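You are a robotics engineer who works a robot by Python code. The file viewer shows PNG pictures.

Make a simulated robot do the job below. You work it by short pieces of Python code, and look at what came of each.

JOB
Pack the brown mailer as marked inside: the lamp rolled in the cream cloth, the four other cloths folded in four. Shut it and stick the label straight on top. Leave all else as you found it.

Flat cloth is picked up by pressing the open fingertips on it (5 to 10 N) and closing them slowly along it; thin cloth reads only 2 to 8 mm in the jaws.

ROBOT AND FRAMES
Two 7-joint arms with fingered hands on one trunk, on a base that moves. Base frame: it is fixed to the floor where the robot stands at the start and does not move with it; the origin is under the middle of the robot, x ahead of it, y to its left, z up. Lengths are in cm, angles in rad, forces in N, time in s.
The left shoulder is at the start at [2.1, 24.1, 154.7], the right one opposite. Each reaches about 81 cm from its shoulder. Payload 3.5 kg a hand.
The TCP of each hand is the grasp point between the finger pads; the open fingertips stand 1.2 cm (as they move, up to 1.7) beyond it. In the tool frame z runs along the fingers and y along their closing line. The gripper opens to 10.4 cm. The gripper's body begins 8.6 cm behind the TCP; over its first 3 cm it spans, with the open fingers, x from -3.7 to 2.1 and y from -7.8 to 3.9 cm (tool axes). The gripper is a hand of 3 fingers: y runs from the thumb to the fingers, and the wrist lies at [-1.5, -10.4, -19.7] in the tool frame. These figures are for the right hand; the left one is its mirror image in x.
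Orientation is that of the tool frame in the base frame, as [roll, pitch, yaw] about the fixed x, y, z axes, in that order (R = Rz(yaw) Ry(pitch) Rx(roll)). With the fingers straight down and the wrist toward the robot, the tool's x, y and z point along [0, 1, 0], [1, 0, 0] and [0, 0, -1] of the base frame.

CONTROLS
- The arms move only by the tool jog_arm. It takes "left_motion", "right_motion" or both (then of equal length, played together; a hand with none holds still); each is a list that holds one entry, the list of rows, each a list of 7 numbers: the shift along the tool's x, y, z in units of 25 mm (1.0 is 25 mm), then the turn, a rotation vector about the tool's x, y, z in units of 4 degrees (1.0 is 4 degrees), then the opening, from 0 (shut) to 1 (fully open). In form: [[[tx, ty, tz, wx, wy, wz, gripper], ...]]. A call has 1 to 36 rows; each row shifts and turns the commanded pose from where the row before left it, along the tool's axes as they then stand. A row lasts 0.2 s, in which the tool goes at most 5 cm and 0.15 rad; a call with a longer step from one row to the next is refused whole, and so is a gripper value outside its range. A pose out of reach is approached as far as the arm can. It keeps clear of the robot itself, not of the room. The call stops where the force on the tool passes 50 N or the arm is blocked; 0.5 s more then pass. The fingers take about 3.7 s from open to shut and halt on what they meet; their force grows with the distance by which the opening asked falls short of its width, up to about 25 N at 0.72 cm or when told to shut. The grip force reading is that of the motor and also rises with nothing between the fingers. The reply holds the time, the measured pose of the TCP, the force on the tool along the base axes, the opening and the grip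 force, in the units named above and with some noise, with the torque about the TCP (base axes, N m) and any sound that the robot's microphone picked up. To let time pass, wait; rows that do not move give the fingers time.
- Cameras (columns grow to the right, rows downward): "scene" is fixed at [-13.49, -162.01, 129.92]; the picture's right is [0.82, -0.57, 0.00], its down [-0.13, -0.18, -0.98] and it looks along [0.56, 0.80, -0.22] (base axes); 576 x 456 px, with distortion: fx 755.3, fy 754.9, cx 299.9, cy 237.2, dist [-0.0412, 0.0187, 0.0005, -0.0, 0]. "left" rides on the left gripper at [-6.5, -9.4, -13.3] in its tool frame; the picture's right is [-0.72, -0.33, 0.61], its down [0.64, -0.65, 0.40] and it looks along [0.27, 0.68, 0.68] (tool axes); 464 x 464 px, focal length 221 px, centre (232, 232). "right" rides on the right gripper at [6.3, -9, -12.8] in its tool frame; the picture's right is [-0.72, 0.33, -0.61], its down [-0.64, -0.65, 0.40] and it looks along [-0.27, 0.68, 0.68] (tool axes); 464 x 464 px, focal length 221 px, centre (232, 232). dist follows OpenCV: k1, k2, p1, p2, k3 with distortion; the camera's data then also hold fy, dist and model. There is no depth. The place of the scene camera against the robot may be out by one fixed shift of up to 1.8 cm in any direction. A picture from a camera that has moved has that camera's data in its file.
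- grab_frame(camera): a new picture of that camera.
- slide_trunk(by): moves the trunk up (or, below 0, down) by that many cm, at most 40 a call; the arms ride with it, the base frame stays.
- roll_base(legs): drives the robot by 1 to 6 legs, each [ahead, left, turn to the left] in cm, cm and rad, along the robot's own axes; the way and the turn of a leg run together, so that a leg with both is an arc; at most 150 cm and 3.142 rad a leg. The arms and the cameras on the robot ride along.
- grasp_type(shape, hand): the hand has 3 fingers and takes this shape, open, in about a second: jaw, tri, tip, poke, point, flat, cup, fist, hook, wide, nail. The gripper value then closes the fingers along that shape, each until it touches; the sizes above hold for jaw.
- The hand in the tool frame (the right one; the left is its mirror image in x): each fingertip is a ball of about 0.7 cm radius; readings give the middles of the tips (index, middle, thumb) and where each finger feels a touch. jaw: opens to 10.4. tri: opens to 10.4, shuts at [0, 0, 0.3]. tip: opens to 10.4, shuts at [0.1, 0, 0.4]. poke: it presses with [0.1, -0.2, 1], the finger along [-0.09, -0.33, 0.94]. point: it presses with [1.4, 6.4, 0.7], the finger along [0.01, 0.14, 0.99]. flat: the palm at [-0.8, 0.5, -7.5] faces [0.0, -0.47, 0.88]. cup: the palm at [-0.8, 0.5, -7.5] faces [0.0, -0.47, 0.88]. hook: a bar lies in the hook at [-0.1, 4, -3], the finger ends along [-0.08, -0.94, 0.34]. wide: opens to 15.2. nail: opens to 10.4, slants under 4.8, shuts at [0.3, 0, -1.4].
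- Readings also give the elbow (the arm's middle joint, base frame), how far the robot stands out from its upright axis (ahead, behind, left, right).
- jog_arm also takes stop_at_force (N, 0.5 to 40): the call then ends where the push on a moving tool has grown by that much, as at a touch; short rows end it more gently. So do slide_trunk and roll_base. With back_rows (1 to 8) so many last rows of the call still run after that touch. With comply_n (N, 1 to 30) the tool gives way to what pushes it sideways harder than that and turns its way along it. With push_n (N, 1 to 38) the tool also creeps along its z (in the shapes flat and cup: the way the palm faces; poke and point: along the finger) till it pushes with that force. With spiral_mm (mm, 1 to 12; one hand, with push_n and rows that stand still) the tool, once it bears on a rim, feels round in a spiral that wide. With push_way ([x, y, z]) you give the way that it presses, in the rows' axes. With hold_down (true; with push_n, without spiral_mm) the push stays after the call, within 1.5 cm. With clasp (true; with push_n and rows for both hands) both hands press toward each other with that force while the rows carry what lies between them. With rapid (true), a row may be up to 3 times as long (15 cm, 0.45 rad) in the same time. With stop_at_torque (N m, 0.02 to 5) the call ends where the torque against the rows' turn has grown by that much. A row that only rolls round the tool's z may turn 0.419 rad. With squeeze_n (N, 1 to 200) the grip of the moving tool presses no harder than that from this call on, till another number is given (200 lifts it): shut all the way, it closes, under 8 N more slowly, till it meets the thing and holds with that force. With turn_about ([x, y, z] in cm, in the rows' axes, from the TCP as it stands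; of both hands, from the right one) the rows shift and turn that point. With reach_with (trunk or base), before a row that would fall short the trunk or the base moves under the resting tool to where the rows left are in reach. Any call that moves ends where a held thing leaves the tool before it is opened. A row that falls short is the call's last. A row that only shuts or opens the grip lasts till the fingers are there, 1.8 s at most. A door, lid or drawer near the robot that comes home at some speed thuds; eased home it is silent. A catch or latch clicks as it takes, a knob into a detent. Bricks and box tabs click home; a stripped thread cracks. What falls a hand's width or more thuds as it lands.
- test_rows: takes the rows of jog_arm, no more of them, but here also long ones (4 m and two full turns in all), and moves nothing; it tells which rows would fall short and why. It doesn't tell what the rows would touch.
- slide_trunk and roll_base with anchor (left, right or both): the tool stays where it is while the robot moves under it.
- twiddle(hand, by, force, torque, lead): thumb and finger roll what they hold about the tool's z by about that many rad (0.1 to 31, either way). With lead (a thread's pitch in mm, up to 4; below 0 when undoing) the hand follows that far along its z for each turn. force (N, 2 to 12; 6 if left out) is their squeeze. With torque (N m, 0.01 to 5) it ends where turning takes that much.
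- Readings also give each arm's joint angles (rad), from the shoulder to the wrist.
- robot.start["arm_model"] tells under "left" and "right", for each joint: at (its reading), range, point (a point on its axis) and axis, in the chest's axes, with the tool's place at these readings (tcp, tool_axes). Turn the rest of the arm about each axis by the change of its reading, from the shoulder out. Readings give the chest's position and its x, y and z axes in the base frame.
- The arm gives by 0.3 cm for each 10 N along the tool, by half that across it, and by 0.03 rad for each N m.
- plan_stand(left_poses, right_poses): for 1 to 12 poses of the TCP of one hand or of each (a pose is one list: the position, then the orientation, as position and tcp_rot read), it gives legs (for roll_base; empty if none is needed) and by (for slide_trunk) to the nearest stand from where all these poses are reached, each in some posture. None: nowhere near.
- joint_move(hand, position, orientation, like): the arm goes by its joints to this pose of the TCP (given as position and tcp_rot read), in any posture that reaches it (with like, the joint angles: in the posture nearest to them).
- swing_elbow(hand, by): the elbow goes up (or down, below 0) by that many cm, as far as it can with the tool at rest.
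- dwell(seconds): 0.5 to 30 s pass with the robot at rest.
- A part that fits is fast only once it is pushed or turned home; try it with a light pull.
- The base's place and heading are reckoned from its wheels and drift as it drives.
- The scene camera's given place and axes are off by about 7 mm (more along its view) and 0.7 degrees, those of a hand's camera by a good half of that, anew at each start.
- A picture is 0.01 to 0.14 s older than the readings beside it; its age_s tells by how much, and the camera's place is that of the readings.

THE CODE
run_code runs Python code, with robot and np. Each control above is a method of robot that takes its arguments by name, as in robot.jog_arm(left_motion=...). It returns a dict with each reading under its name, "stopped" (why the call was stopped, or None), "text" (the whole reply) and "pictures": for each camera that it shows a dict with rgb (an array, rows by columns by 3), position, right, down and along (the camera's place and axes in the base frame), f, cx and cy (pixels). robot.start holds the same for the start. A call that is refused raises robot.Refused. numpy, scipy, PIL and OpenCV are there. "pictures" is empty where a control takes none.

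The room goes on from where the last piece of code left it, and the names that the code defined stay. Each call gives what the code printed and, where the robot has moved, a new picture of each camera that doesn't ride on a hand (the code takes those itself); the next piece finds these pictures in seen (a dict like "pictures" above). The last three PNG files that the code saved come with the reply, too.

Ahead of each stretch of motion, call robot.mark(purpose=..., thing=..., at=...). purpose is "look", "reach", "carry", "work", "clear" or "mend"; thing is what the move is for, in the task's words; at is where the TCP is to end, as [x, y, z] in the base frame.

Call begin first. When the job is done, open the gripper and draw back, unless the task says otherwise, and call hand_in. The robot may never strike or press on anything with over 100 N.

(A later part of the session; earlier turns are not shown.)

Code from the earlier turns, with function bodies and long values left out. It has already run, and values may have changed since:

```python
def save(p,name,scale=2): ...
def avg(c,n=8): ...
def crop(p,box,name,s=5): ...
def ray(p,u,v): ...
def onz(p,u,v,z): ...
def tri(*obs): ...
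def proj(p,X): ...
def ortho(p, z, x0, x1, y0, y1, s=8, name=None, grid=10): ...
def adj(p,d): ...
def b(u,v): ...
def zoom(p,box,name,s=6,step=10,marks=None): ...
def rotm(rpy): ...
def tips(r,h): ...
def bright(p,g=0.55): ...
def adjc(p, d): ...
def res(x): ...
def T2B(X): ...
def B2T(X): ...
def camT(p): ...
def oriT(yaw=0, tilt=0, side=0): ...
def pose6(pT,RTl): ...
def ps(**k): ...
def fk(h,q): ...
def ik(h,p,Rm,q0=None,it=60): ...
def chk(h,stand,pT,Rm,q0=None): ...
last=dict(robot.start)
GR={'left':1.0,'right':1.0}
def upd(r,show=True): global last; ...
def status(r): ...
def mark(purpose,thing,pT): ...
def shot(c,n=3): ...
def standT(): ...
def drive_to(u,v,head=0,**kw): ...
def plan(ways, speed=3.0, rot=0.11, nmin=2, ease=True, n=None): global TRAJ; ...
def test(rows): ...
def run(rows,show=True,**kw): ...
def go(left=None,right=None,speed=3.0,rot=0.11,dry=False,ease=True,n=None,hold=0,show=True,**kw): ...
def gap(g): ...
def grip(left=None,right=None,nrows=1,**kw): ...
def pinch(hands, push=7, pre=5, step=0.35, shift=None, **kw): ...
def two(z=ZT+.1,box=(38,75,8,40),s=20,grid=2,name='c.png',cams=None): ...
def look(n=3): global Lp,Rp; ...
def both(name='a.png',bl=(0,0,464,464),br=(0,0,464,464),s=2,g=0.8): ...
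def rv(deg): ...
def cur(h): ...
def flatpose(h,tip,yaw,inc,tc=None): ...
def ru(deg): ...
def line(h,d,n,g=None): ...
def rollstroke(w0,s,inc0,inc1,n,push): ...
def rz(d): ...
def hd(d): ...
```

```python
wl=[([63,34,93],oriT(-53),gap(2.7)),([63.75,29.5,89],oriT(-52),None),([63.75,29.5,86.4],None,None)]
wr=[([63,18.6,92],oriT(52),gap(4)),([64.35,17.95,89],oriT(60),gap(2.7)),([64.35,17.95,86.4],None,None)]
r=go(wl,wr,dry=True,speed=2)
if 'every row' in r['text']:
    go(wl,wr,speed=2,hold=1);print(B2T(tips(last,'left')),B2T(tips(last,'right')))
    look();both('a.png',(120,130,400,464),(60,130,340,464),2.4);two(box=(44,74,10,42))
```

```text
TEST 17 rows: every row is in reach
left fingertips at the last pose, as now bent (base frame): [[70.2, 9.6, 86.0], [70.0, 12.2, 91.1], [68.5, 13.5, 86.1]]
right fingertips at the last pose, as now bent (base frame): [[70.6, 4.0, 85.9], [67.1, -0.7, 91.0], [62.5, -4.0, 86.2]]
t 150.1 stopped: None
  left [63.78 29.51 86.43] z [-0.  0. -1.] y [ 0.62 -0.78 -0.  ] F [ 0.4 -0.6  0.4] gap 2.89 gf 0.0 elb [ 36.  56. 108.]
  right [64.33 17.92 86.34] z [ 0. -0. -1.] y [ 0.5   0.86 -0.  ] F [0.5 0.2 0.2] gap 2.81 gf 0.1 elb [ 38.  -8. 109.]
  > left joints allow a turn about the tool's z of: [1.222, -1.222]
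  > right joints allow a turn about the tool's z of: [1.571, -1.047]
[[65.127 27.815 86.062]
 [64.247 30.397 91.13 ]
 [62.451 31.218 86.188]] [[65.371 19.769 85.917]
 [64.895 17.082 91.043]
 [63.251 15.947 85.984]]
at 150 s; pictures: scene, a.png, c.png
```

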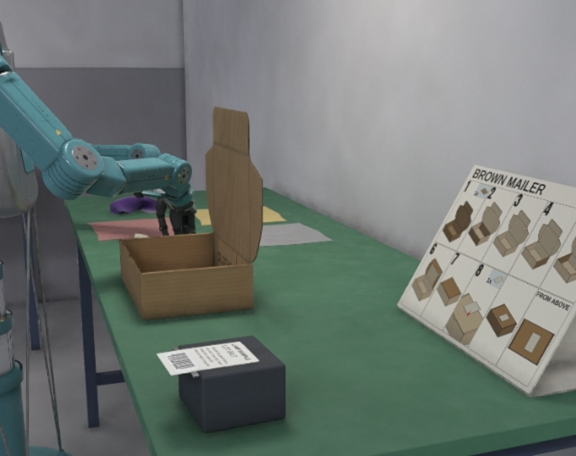

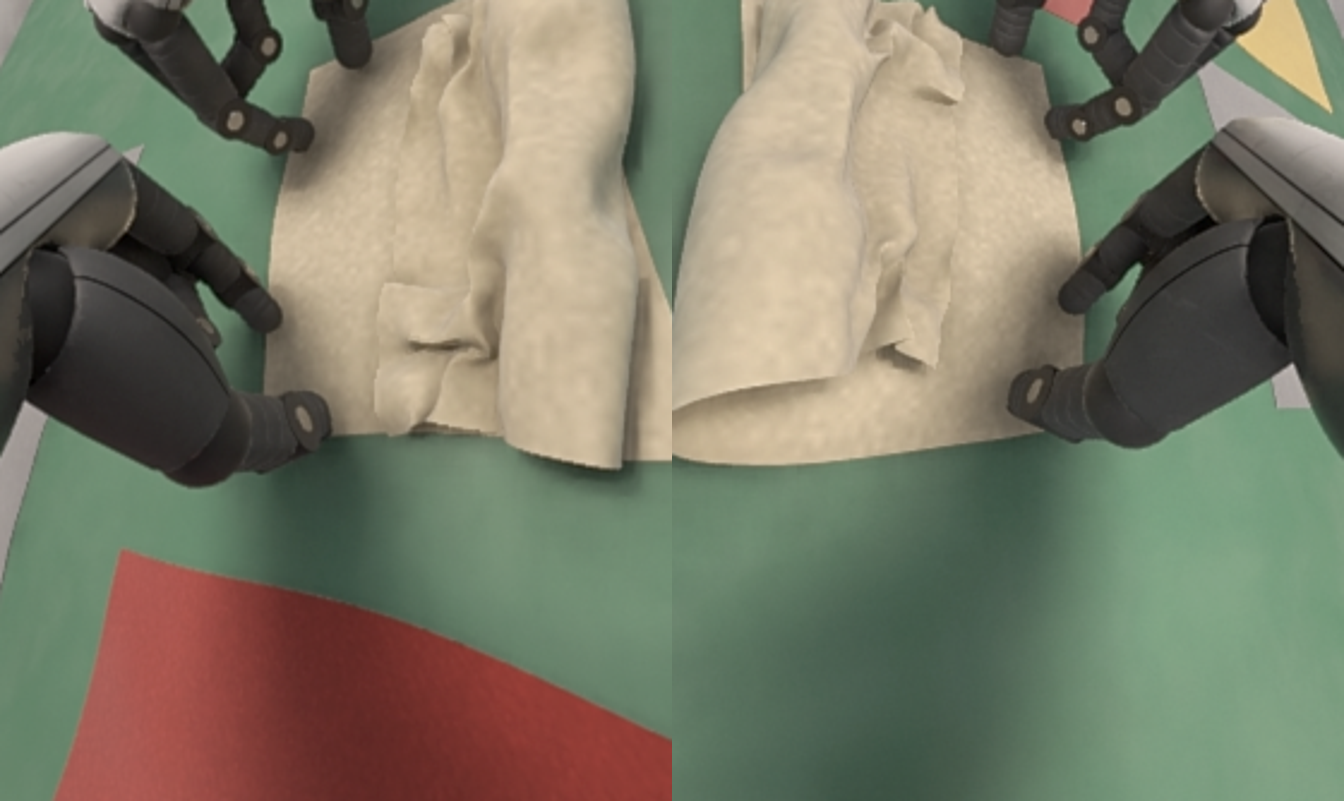

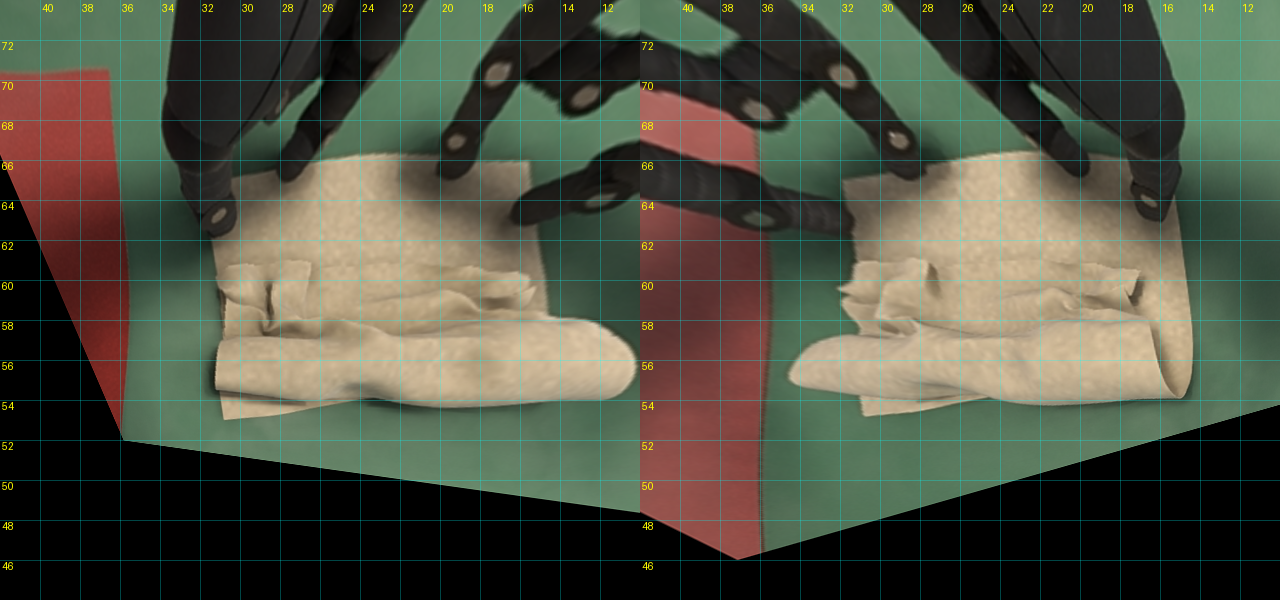

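```python
mark('work','cream cloth',[64.3,17.9,85.8])
pinch(['left','right'],push=6,pre=3);print(last['left_fingertips'],last['right_fingertips'])
look();both('a.png',(120,130,400,464),(60,130,340,464),2.4);two(box=(44,74,10,42))
```

```text
t 151.9 stopped: stopped in row 5 (left hand): the held thing left the tool; the commanded pose is now the measured one
  left [63.81 29.39 85.78] z [-0. -0. -1.] y [ 0.62 -0.78  0.  ] F [-0.5  0.1  6.8] gap 1.82 gf 0.1 elb [ 36.  55. 108.]
  right [64.32 17.96 85.99] z [ 0. -0. -1.] y [ 0.5   0.86 -0.  ] F [0.5 0.1 1.6] gap 1.59 gf 16.3 elb [ 38.  -8. 109.]
  > left_mean force: [-0.3, 0.16, 2.84]
  > left_touch: [[-0.28, 1.76, 1.14], -, [-0.35, -2.12, 1.22]]
  > right_mean force: [0.09, -0.21, 3.3]
  > right_touch: [[0.5, 0.82, 0.97], -, -]
  > left joints allow a turn about the tool's z of: [1.222, -1.222]
  > right joints allow a turn about the tool's z of: [1.571, -1.047]
  > stopped in row 5 (left hand): the held thing left the tool; the commanded pose is now the measured one
[[-0.04, 1.58, 0.39], [0.99, -0.32, -4.86], [-0.06, -1.7, 0.36]] [[0.23, 0.8, 0.08], [-0.87, -0.42, -5.49], [0.13, -0.65, -0.05]]
at 153 s; pictures: scene, a.png, c.png
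```

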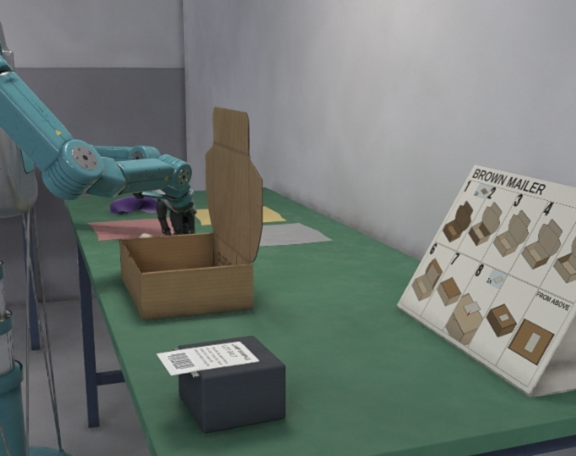

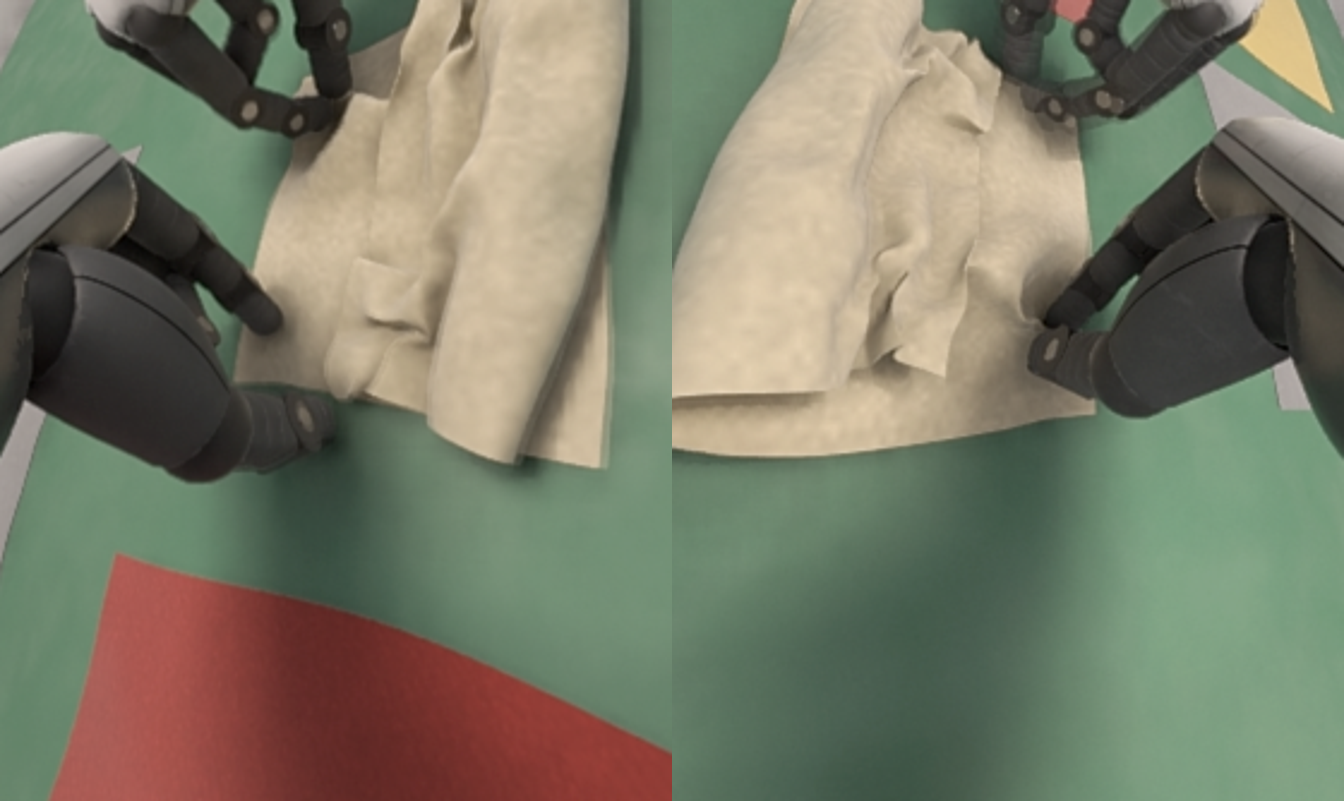

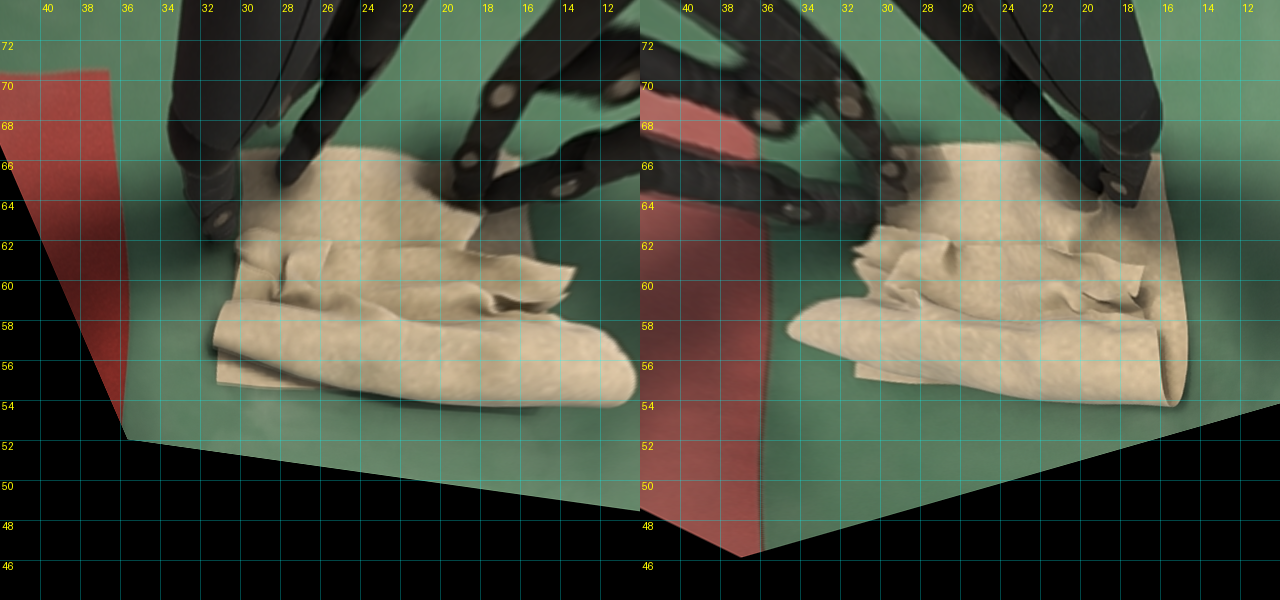

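```python
GR['left']=gap(1.9);GR['right']=0
pr=B2T(last['right_position'])
wl=[([64.0,29.2,87.0],None,gap(2.4)),([64.9,27.9,86.9],oriT(-48),gap(2.5)),([64.9,27.9,86.1],None,None)]
wr=[(pr,None,0),(pr+[0,0,0.2],oriT(48),0),(None,None,0)]
r=go(wl,wr,dry=True,speed=1)
if 'every row' in r['text']:
    mark('mend','cream cloth',wl[-1][0]);go(wl,wr,speed=1,hold=1);print(B2T(tips(last,'left')),last['right_fingertips'])
    look();both('a.png',(120,130,400,464),(60,130,340,464),2.4)
```

```text
TEST 6 rows: every row is in reach
left fingertips at the last pose, as now bent (base frame): [[70.0, 9.2, 86.1], [70.6, 10.4, 91.1], [69.6, 10.4, 86.1]]
right fingertips at the last pose, as now bent (base frame): [[67.5, 0.8, 85.8], [66.9, -0.7, 91.4], [66.2, -0.1, 85.9]]
t 155.0 stopped: None
  left [64.84 28.   86.14] z [-0.  0. -1.] y [ 0.67 -0.74 -0.  ] F [-0.1  0.3  0.2] gap 2.61 gf 8.6 elb [ 37.  54. 108.]
  right [64.35 17.92 86.18] z [ 0. -0. -1.] y [ 0.67  0.75 -0.  ] F [ 0.6 -0.3  0.2] gap 0.31 gf 24.9 elb [ 36.  -8. 108.]
  > left joints allow a turn about the tool's z of: [1.047, -1.222]
  > right joints allow a turn about the tool's z of: [1.396, -1.222]
[[66.008 26.601 85.764]
 [65.287 28.779 90.789]
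 [63.601 29.397 85.917]] [[0.37, -0.65, -0.17], [-0.79, -0.35, -5.89], [-0.6, 0.48, -0.33]]
at 156 s; pictures: scene, a.png
```

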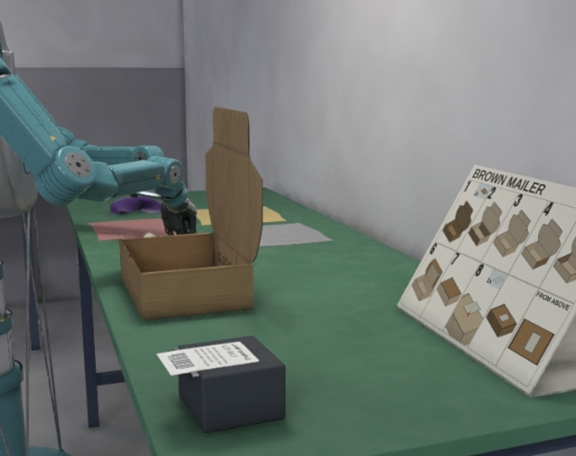

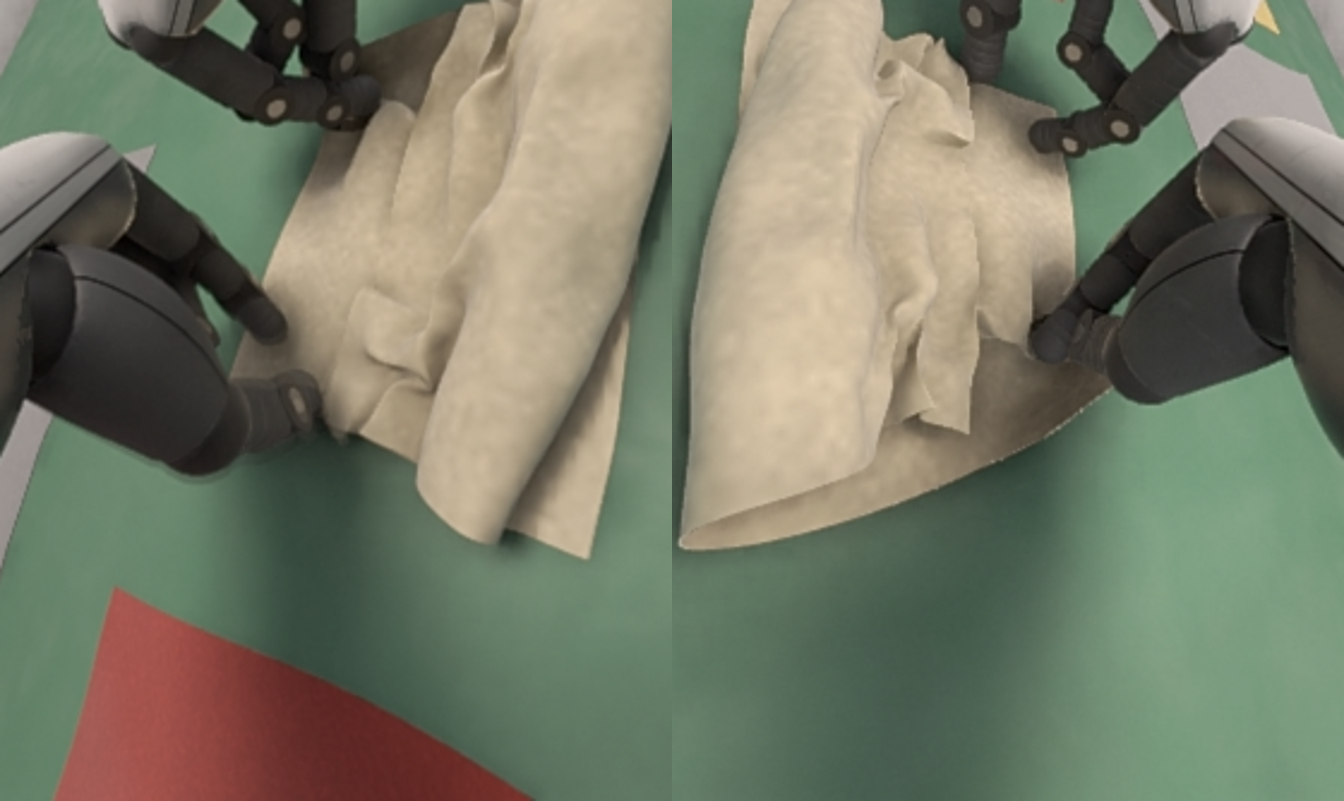

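```python
mark('work','cream cloth',[64.9,27.9,85.8])
pinch(['left'],push=6,pre=3,squeeze_n=14);print(last['left_fingertips'],last['right_fingertips'])
look();both('a.png',(120,130,400,464),(60,130,340,464),2.4);two(box=(44,74,10,42))
```

```text
t 159.7 stopped: None
  left [64.87 27.94 85.64] z [-0.  0. -1.] y [ 0.67 -0.74 -0.  ] F [-1.3  0.9  6.4] gap 0.75 gf 13.7 elb [ 37.  54. 108.]
  right [64.31 17.9  86.19] z [-0. -0. -1.] y [ 0.67  0.75 -0.  ] F [0.6 0.2 0.2] gap 0.21 gf 24.6 elb [ 36.  -8. 108.]
  > left_mean force: [-0.68, 0.53, 5.73]
  > right_mean force: [0.62, -0.22, 0.21]
  > left joints allow a turn about the tool's z of: [1.047, -1.222]
[[-0.15, 0.44, 0.16], [0.94, -0.13, -5.77], [0.01, -0.54, 0.08]] [[0.37, -0.65, -0.17], [-0.75, -0.16, -5.8], [-0.57, 0.5, -0.22]]
at 160 s; pictures: scene, a.png, c.png
```

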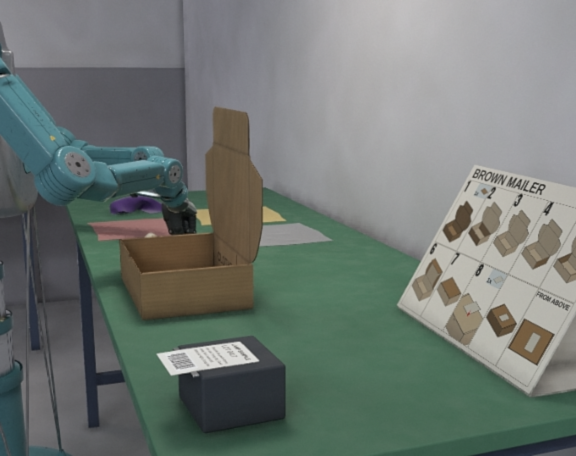

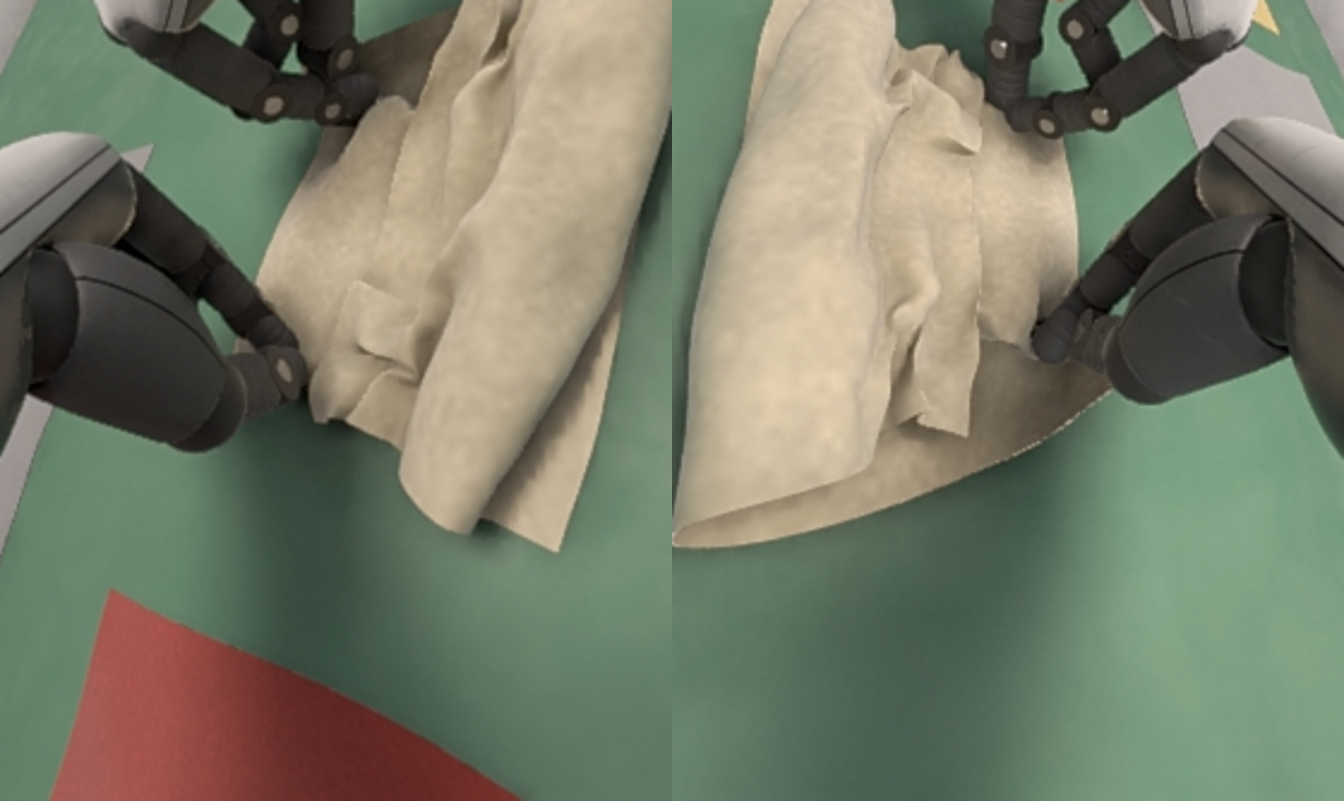

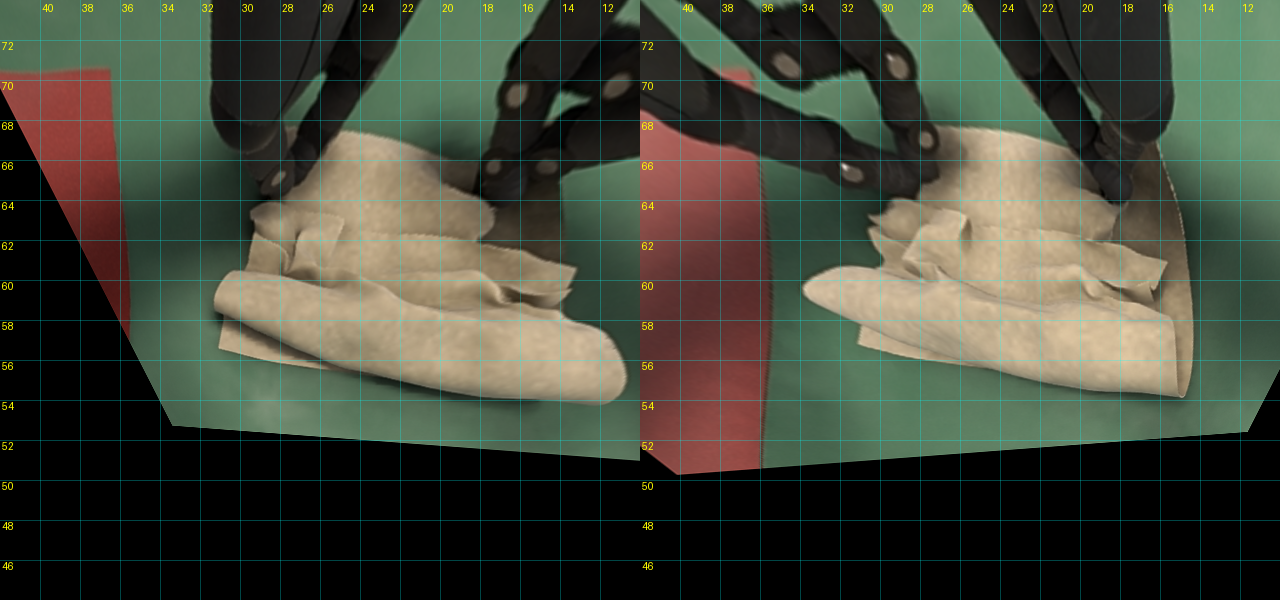

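```python
wl=[([64.0,28,88.3],None,None),([61,28.2,90.8],None,None),([58,28.4,93.2],None,None)]
wr=[([63.0,17.9,89.3],None,None),([59.3,18,92.4],None,None),([56.8,18,94.0],None,None)]
mark('work','cream cloth',wr[-1][0]);go(wl,wr,speed=1.0)
look();both('a.png',(120,130,464,464),(0,130,340,464),2.2);two(box=(44,74,10,42))
```

```text
t 160.7 stopped: stopped in row 4 (left hand): the held thing left the tool; the commanded pose is now the measured one
  left [64.46 27.98 87.36] z [-0.  0. -1.] y [ 0.67 -0.74 -0.  ] F [-0.2 -0.1 -0.4] gap 0.23 gf 0.2 elb [ 37.  54. 108.]
  right [63.65 17.93 88.06] z [ 0. -0. -1.] y [ 0.67  0.75 -0.  ] F [0.4 0.  0.3] gap 0.0 gf 0.1 elb [ 36.  -9. 108.]
  > left joints allow a turn about the tool's z of: [1.222, -1.222]
  > right joints allow a turn about the tool's z of: [1.396, -1.396]
  > stopped in row 4 (left hand): the held thing left the tool; the commanded pose is now the measured one
at 161 s; pictures: scene, a.png, c.png
```

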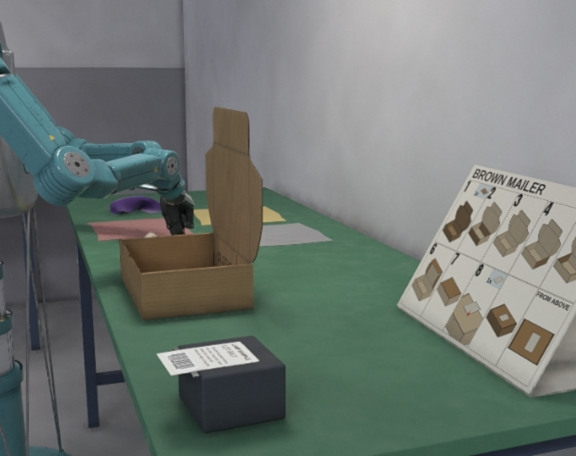

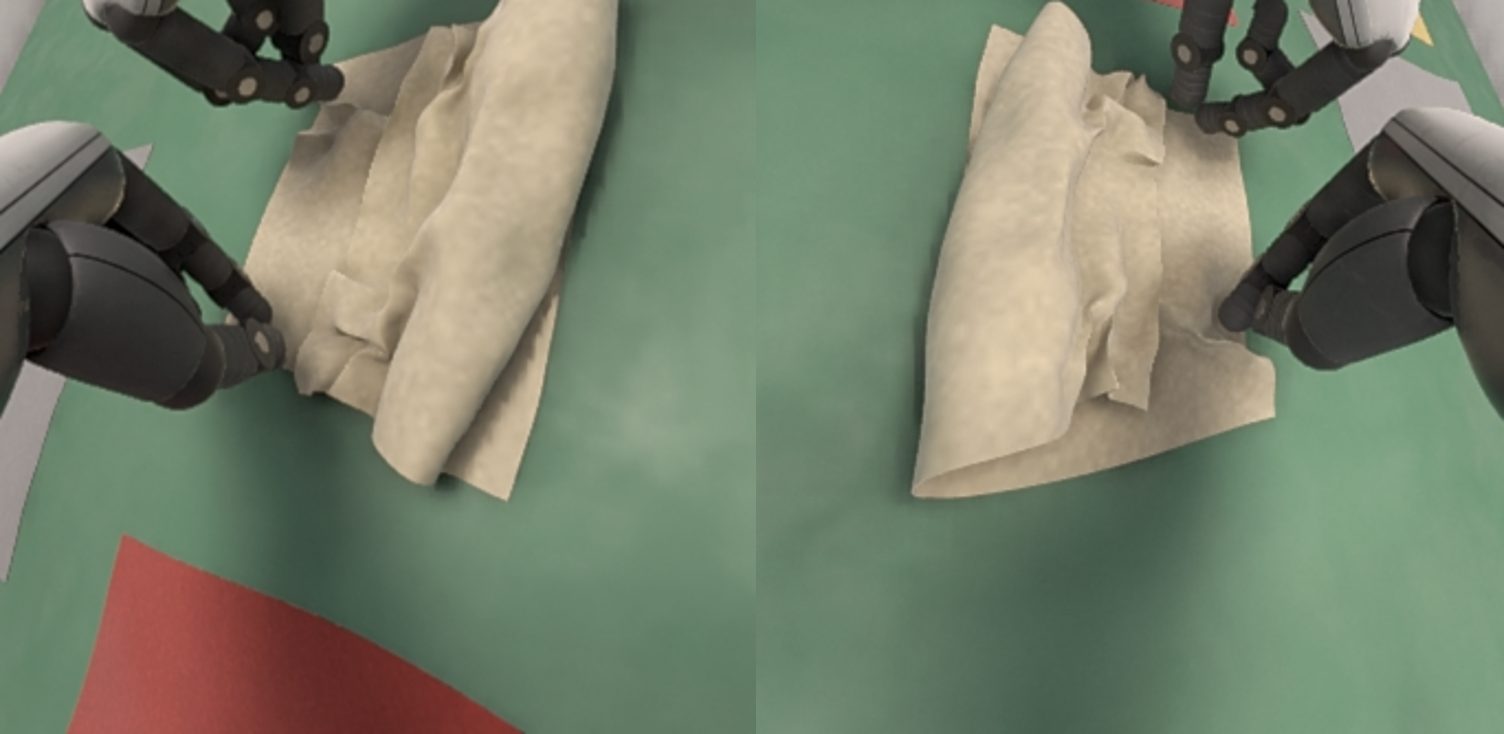

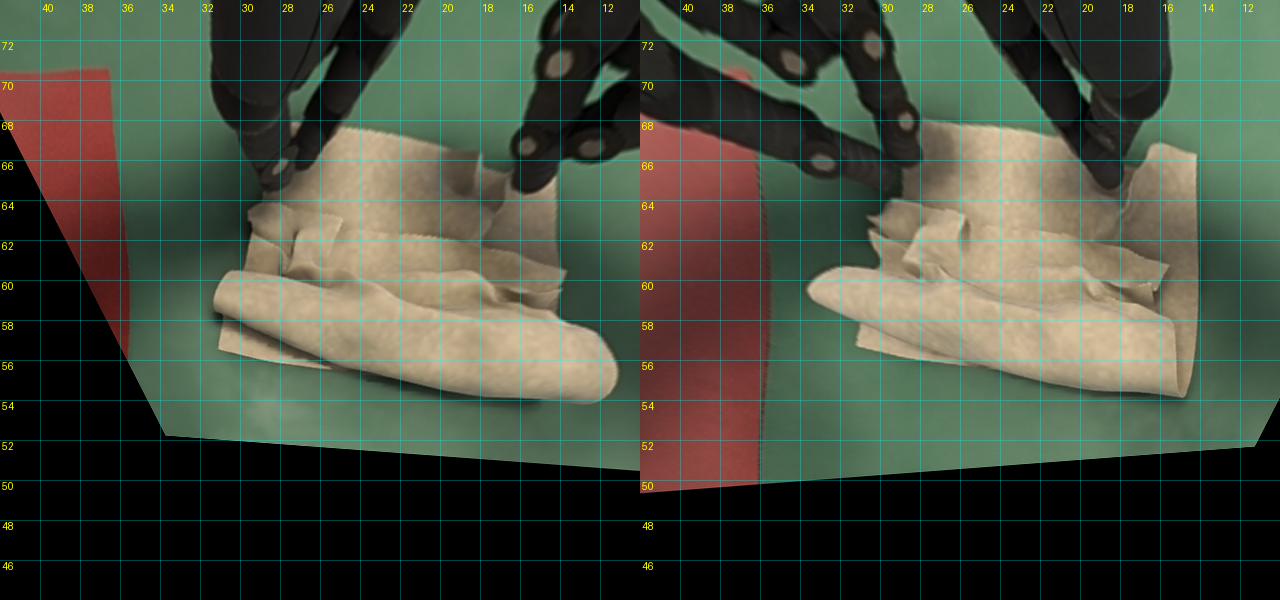

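```python
GR['left']=GR['right']=0
mark('mend','cream cloth',[63,13,93])
go([([64.4,29,90.5],None,gap(1.2)),([63,33,93],oriT(-25),gap(2.4))],[([63.6,17,91],None,gap(1.2)),([63,14,93.5],oriT(12),gap(2.4))],speed=2,squeeze_n=200,show=False)
for h in('left','right'): upd(robot.grasp_type(shape='jaw',hand=h),False);GR[h]=1.0
status(last)
look();both('a.png',(120,100,464,464),(0,100,340,464),2.2);two(box=(48,74,10,36),s=28,grid=1)
```

```text
t 165.3 stopped: None
  left [63.03 33.04 93.03] z [-0. -0. -1.] y [ 0.91 -0.42  0.  ] F [ 0.4  0.  -0.1] gap 9.92 gf 0.1 elb [ 34.  57. 107.]
  right [62.98 14.   93.51] z [-0.  0. -1.] y [ 0.98  0.21 -0.  ] F [ 0.6 -0.   0.1] gap 9.44 gf 0.1 elb [ 33.  -8. 106.]
at 165 s; pictures: scene, a.png, c.png
```

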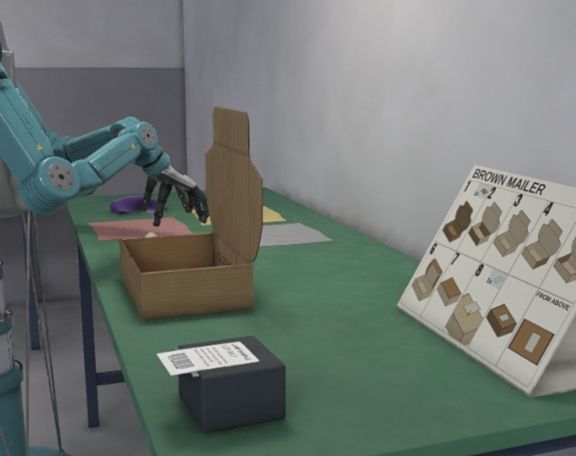

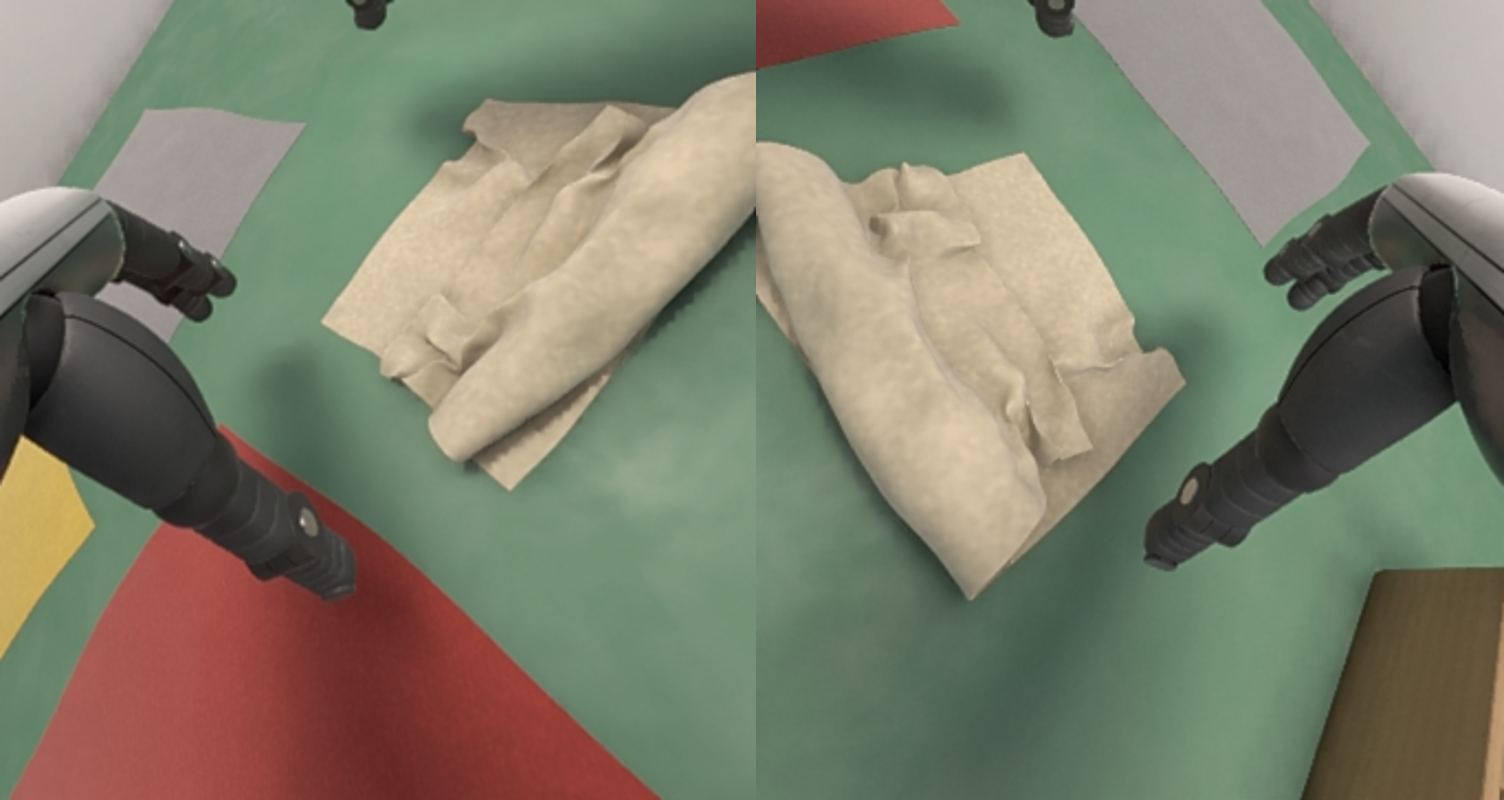

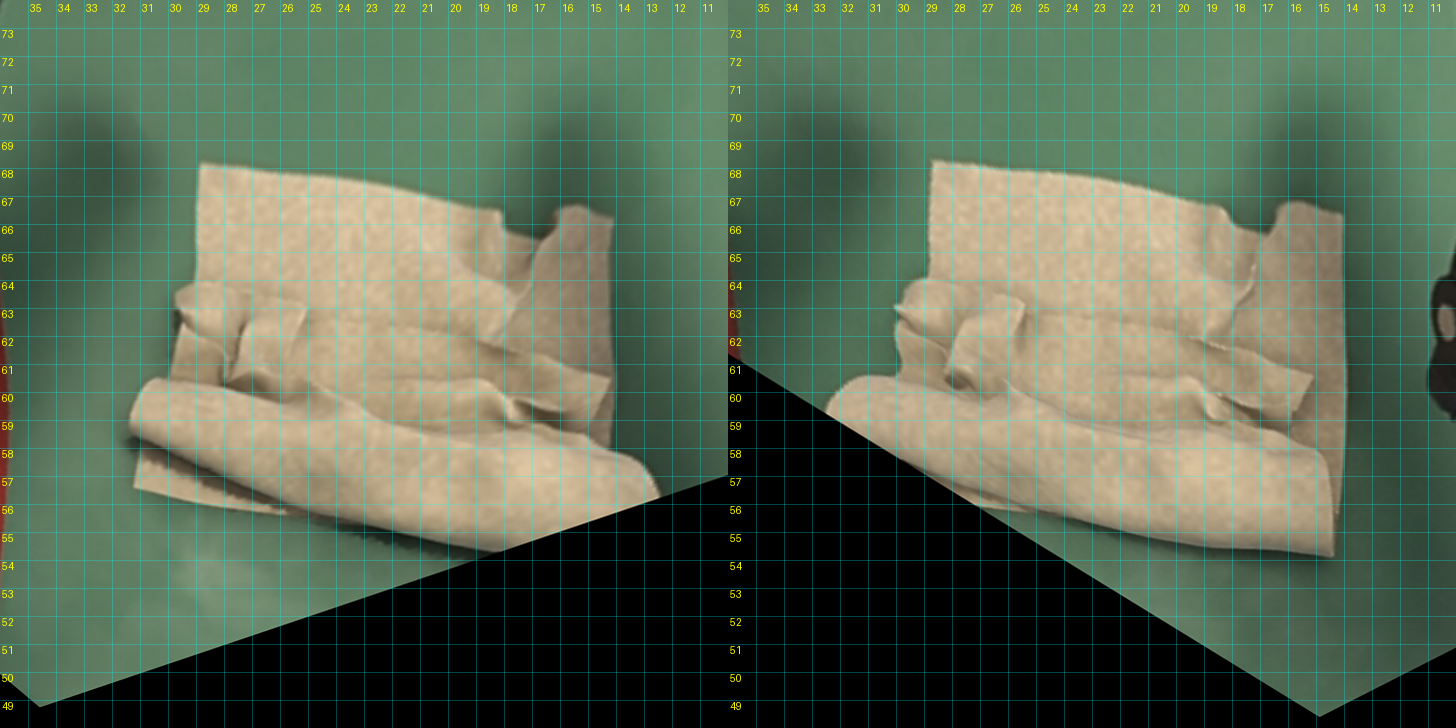

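```python
Fl=np.array([67.3,26.9,0]);yl=hd(-22);Fr=np.array([65.5,16.3,0]);yr=hd(16)
Z=lambda z:np.array([0,0,z])
wl=[(Fl-1.6*yl+Z(90),oriT(-22),gap(2.5)),(Fl-1.25*yl+Z(87.3),None,gap(1.1)),(Fl-1.25*yl+Z(86.0),None,gap(1.0)),(Fl-2.1*yl+Z(86.0),None,gap(2.7))]
wr=[(Fr-2.0*yr+Z(90.5),oriT(16),gap(2.9)),(Fr-2.0*yr+Z(87.5),None,gap(2.55)),(Fr-2.0*yr+Z(86.1),None,None),(Fr-2.0*yr+Z(86.0),None,None)]
r=go(wl,wr,dry=True,speed=1.2)
if 'every row' in r['text']:
    mark('reach','cream cloth',wr[-1][0]);go(wl,wr,speed=1.2,hold=1);print(B2T(tips(last,'left')),B2T(tips(last,'right')))
    look();both('a.png',(120,130,400,464),(60,130,340,464),2.4)
```

```text
TEST 22 rows: every row is in reach
left fingertips at the last pose, as now bent (base frame): [[74.7, 5.3, 85.7], [75.7, 6.6, 85.6], [65.6, 12.9, 85.8]]
right fingertips at the last pose, as now bent (base frame): [[71.3, -1.1, 85.7], [71.3, -2.8, 85.6], [59.5, -1.8, 85.8]]
t 170.7 stopped: None
  left [65.33 27.67 85.93] z [ 0.  0. -1.] y [ 0.93 -0.37 -0.  ] F [0.2 0.1 0.2] gap 2.42 gf 0.0 elb [ 35.  51. 106.]
  right [63.7  15.79 85.87] z [ 0. -0. -1.] y [0.96 0.27 0.  ] F [ 1.  -0.1  5.8] gap 2.24 gf 2.4 elb [ 33.  -6. 105.]
  > left joints allow a turn about the tool's z of: [1.571, -0.873]
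  > right joints allow a turn about the tool's z of: [1.047, -1.92]
[[66.063 26.78  85.898]
 [67.166 27.997 85.811]
 [65.282 27.438 86.4  ]] [[65.08  16.73  85.844]
 [65.698 15.139 85.931]
 [62.283 15.562 85.924]]
at 171 s; pictures: scene, a.png
```

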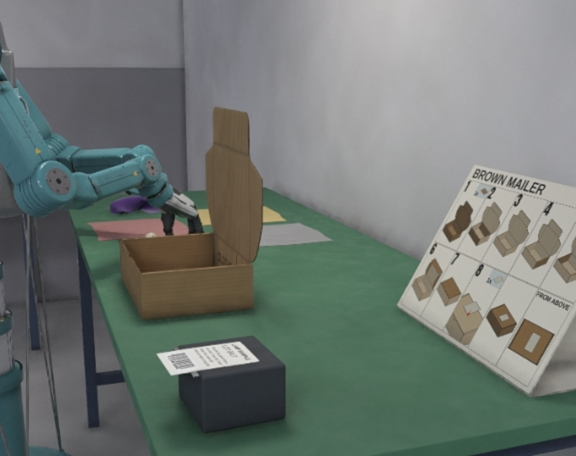

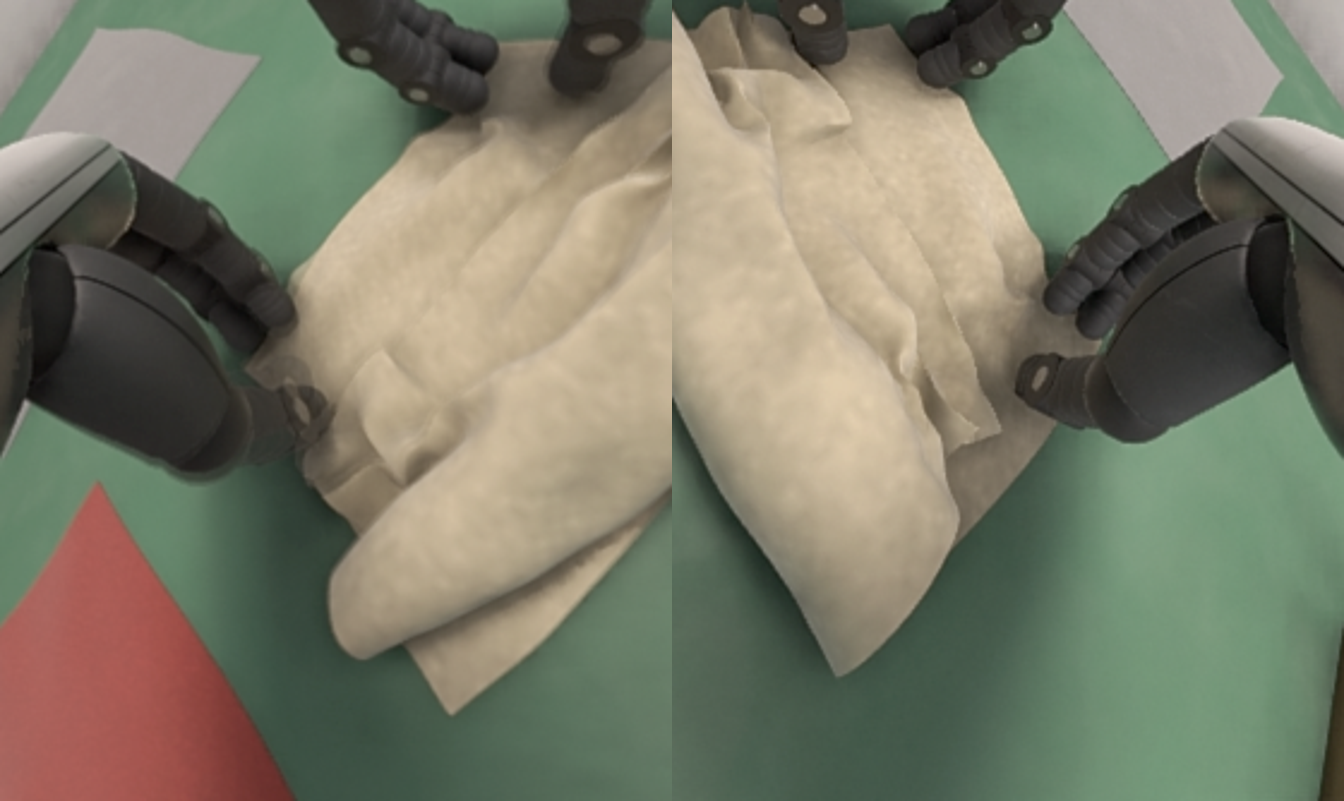

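```python
upd(robot.dwell(seconds=0.5));print(B2T(tips(last,'left')),B2T(tips(last,'right')))
look();both('a.png',(120,130,400,464),(60,130,340,464),2.4);two(box=(48,74,10,36),s=28,grid=1)
```

```text
t 171.8 stopped: None
  left [65.38 27.66 85.95] z [ 0.  0. -1.] y [ 0.93 -0.37  0.  ] F [-0.9  0.5  4. ] gap 2.87 gf 0.1 elb [ 35.  51. 106.]
  right [63.63 15.8  85.9 ] z [ 0. -0. -1.] y [0.96 0.27 0.  ] F [0.7 0.5 6.4] gap 2.04 gf 0.4 elb [ 33.  -6. 105.]
  > left_mean force: [0.24, 0.11, 3.95]
  > right_mean force: [0.38, 0.34, 6.71]
  > right_touch: [-, -, [0.43, -1.98, 1.25]]
[[67.172 26.34  85.767]
 [67.683 27.934 85.76 ]
 [63.344 28.482 85.842]] [[65.141 16.81  85.851]
 [65.525 15.163 85.897]
 [62.136 15.385 85.837]]
at 172 s; pictures: scene, a.png, c.png
```

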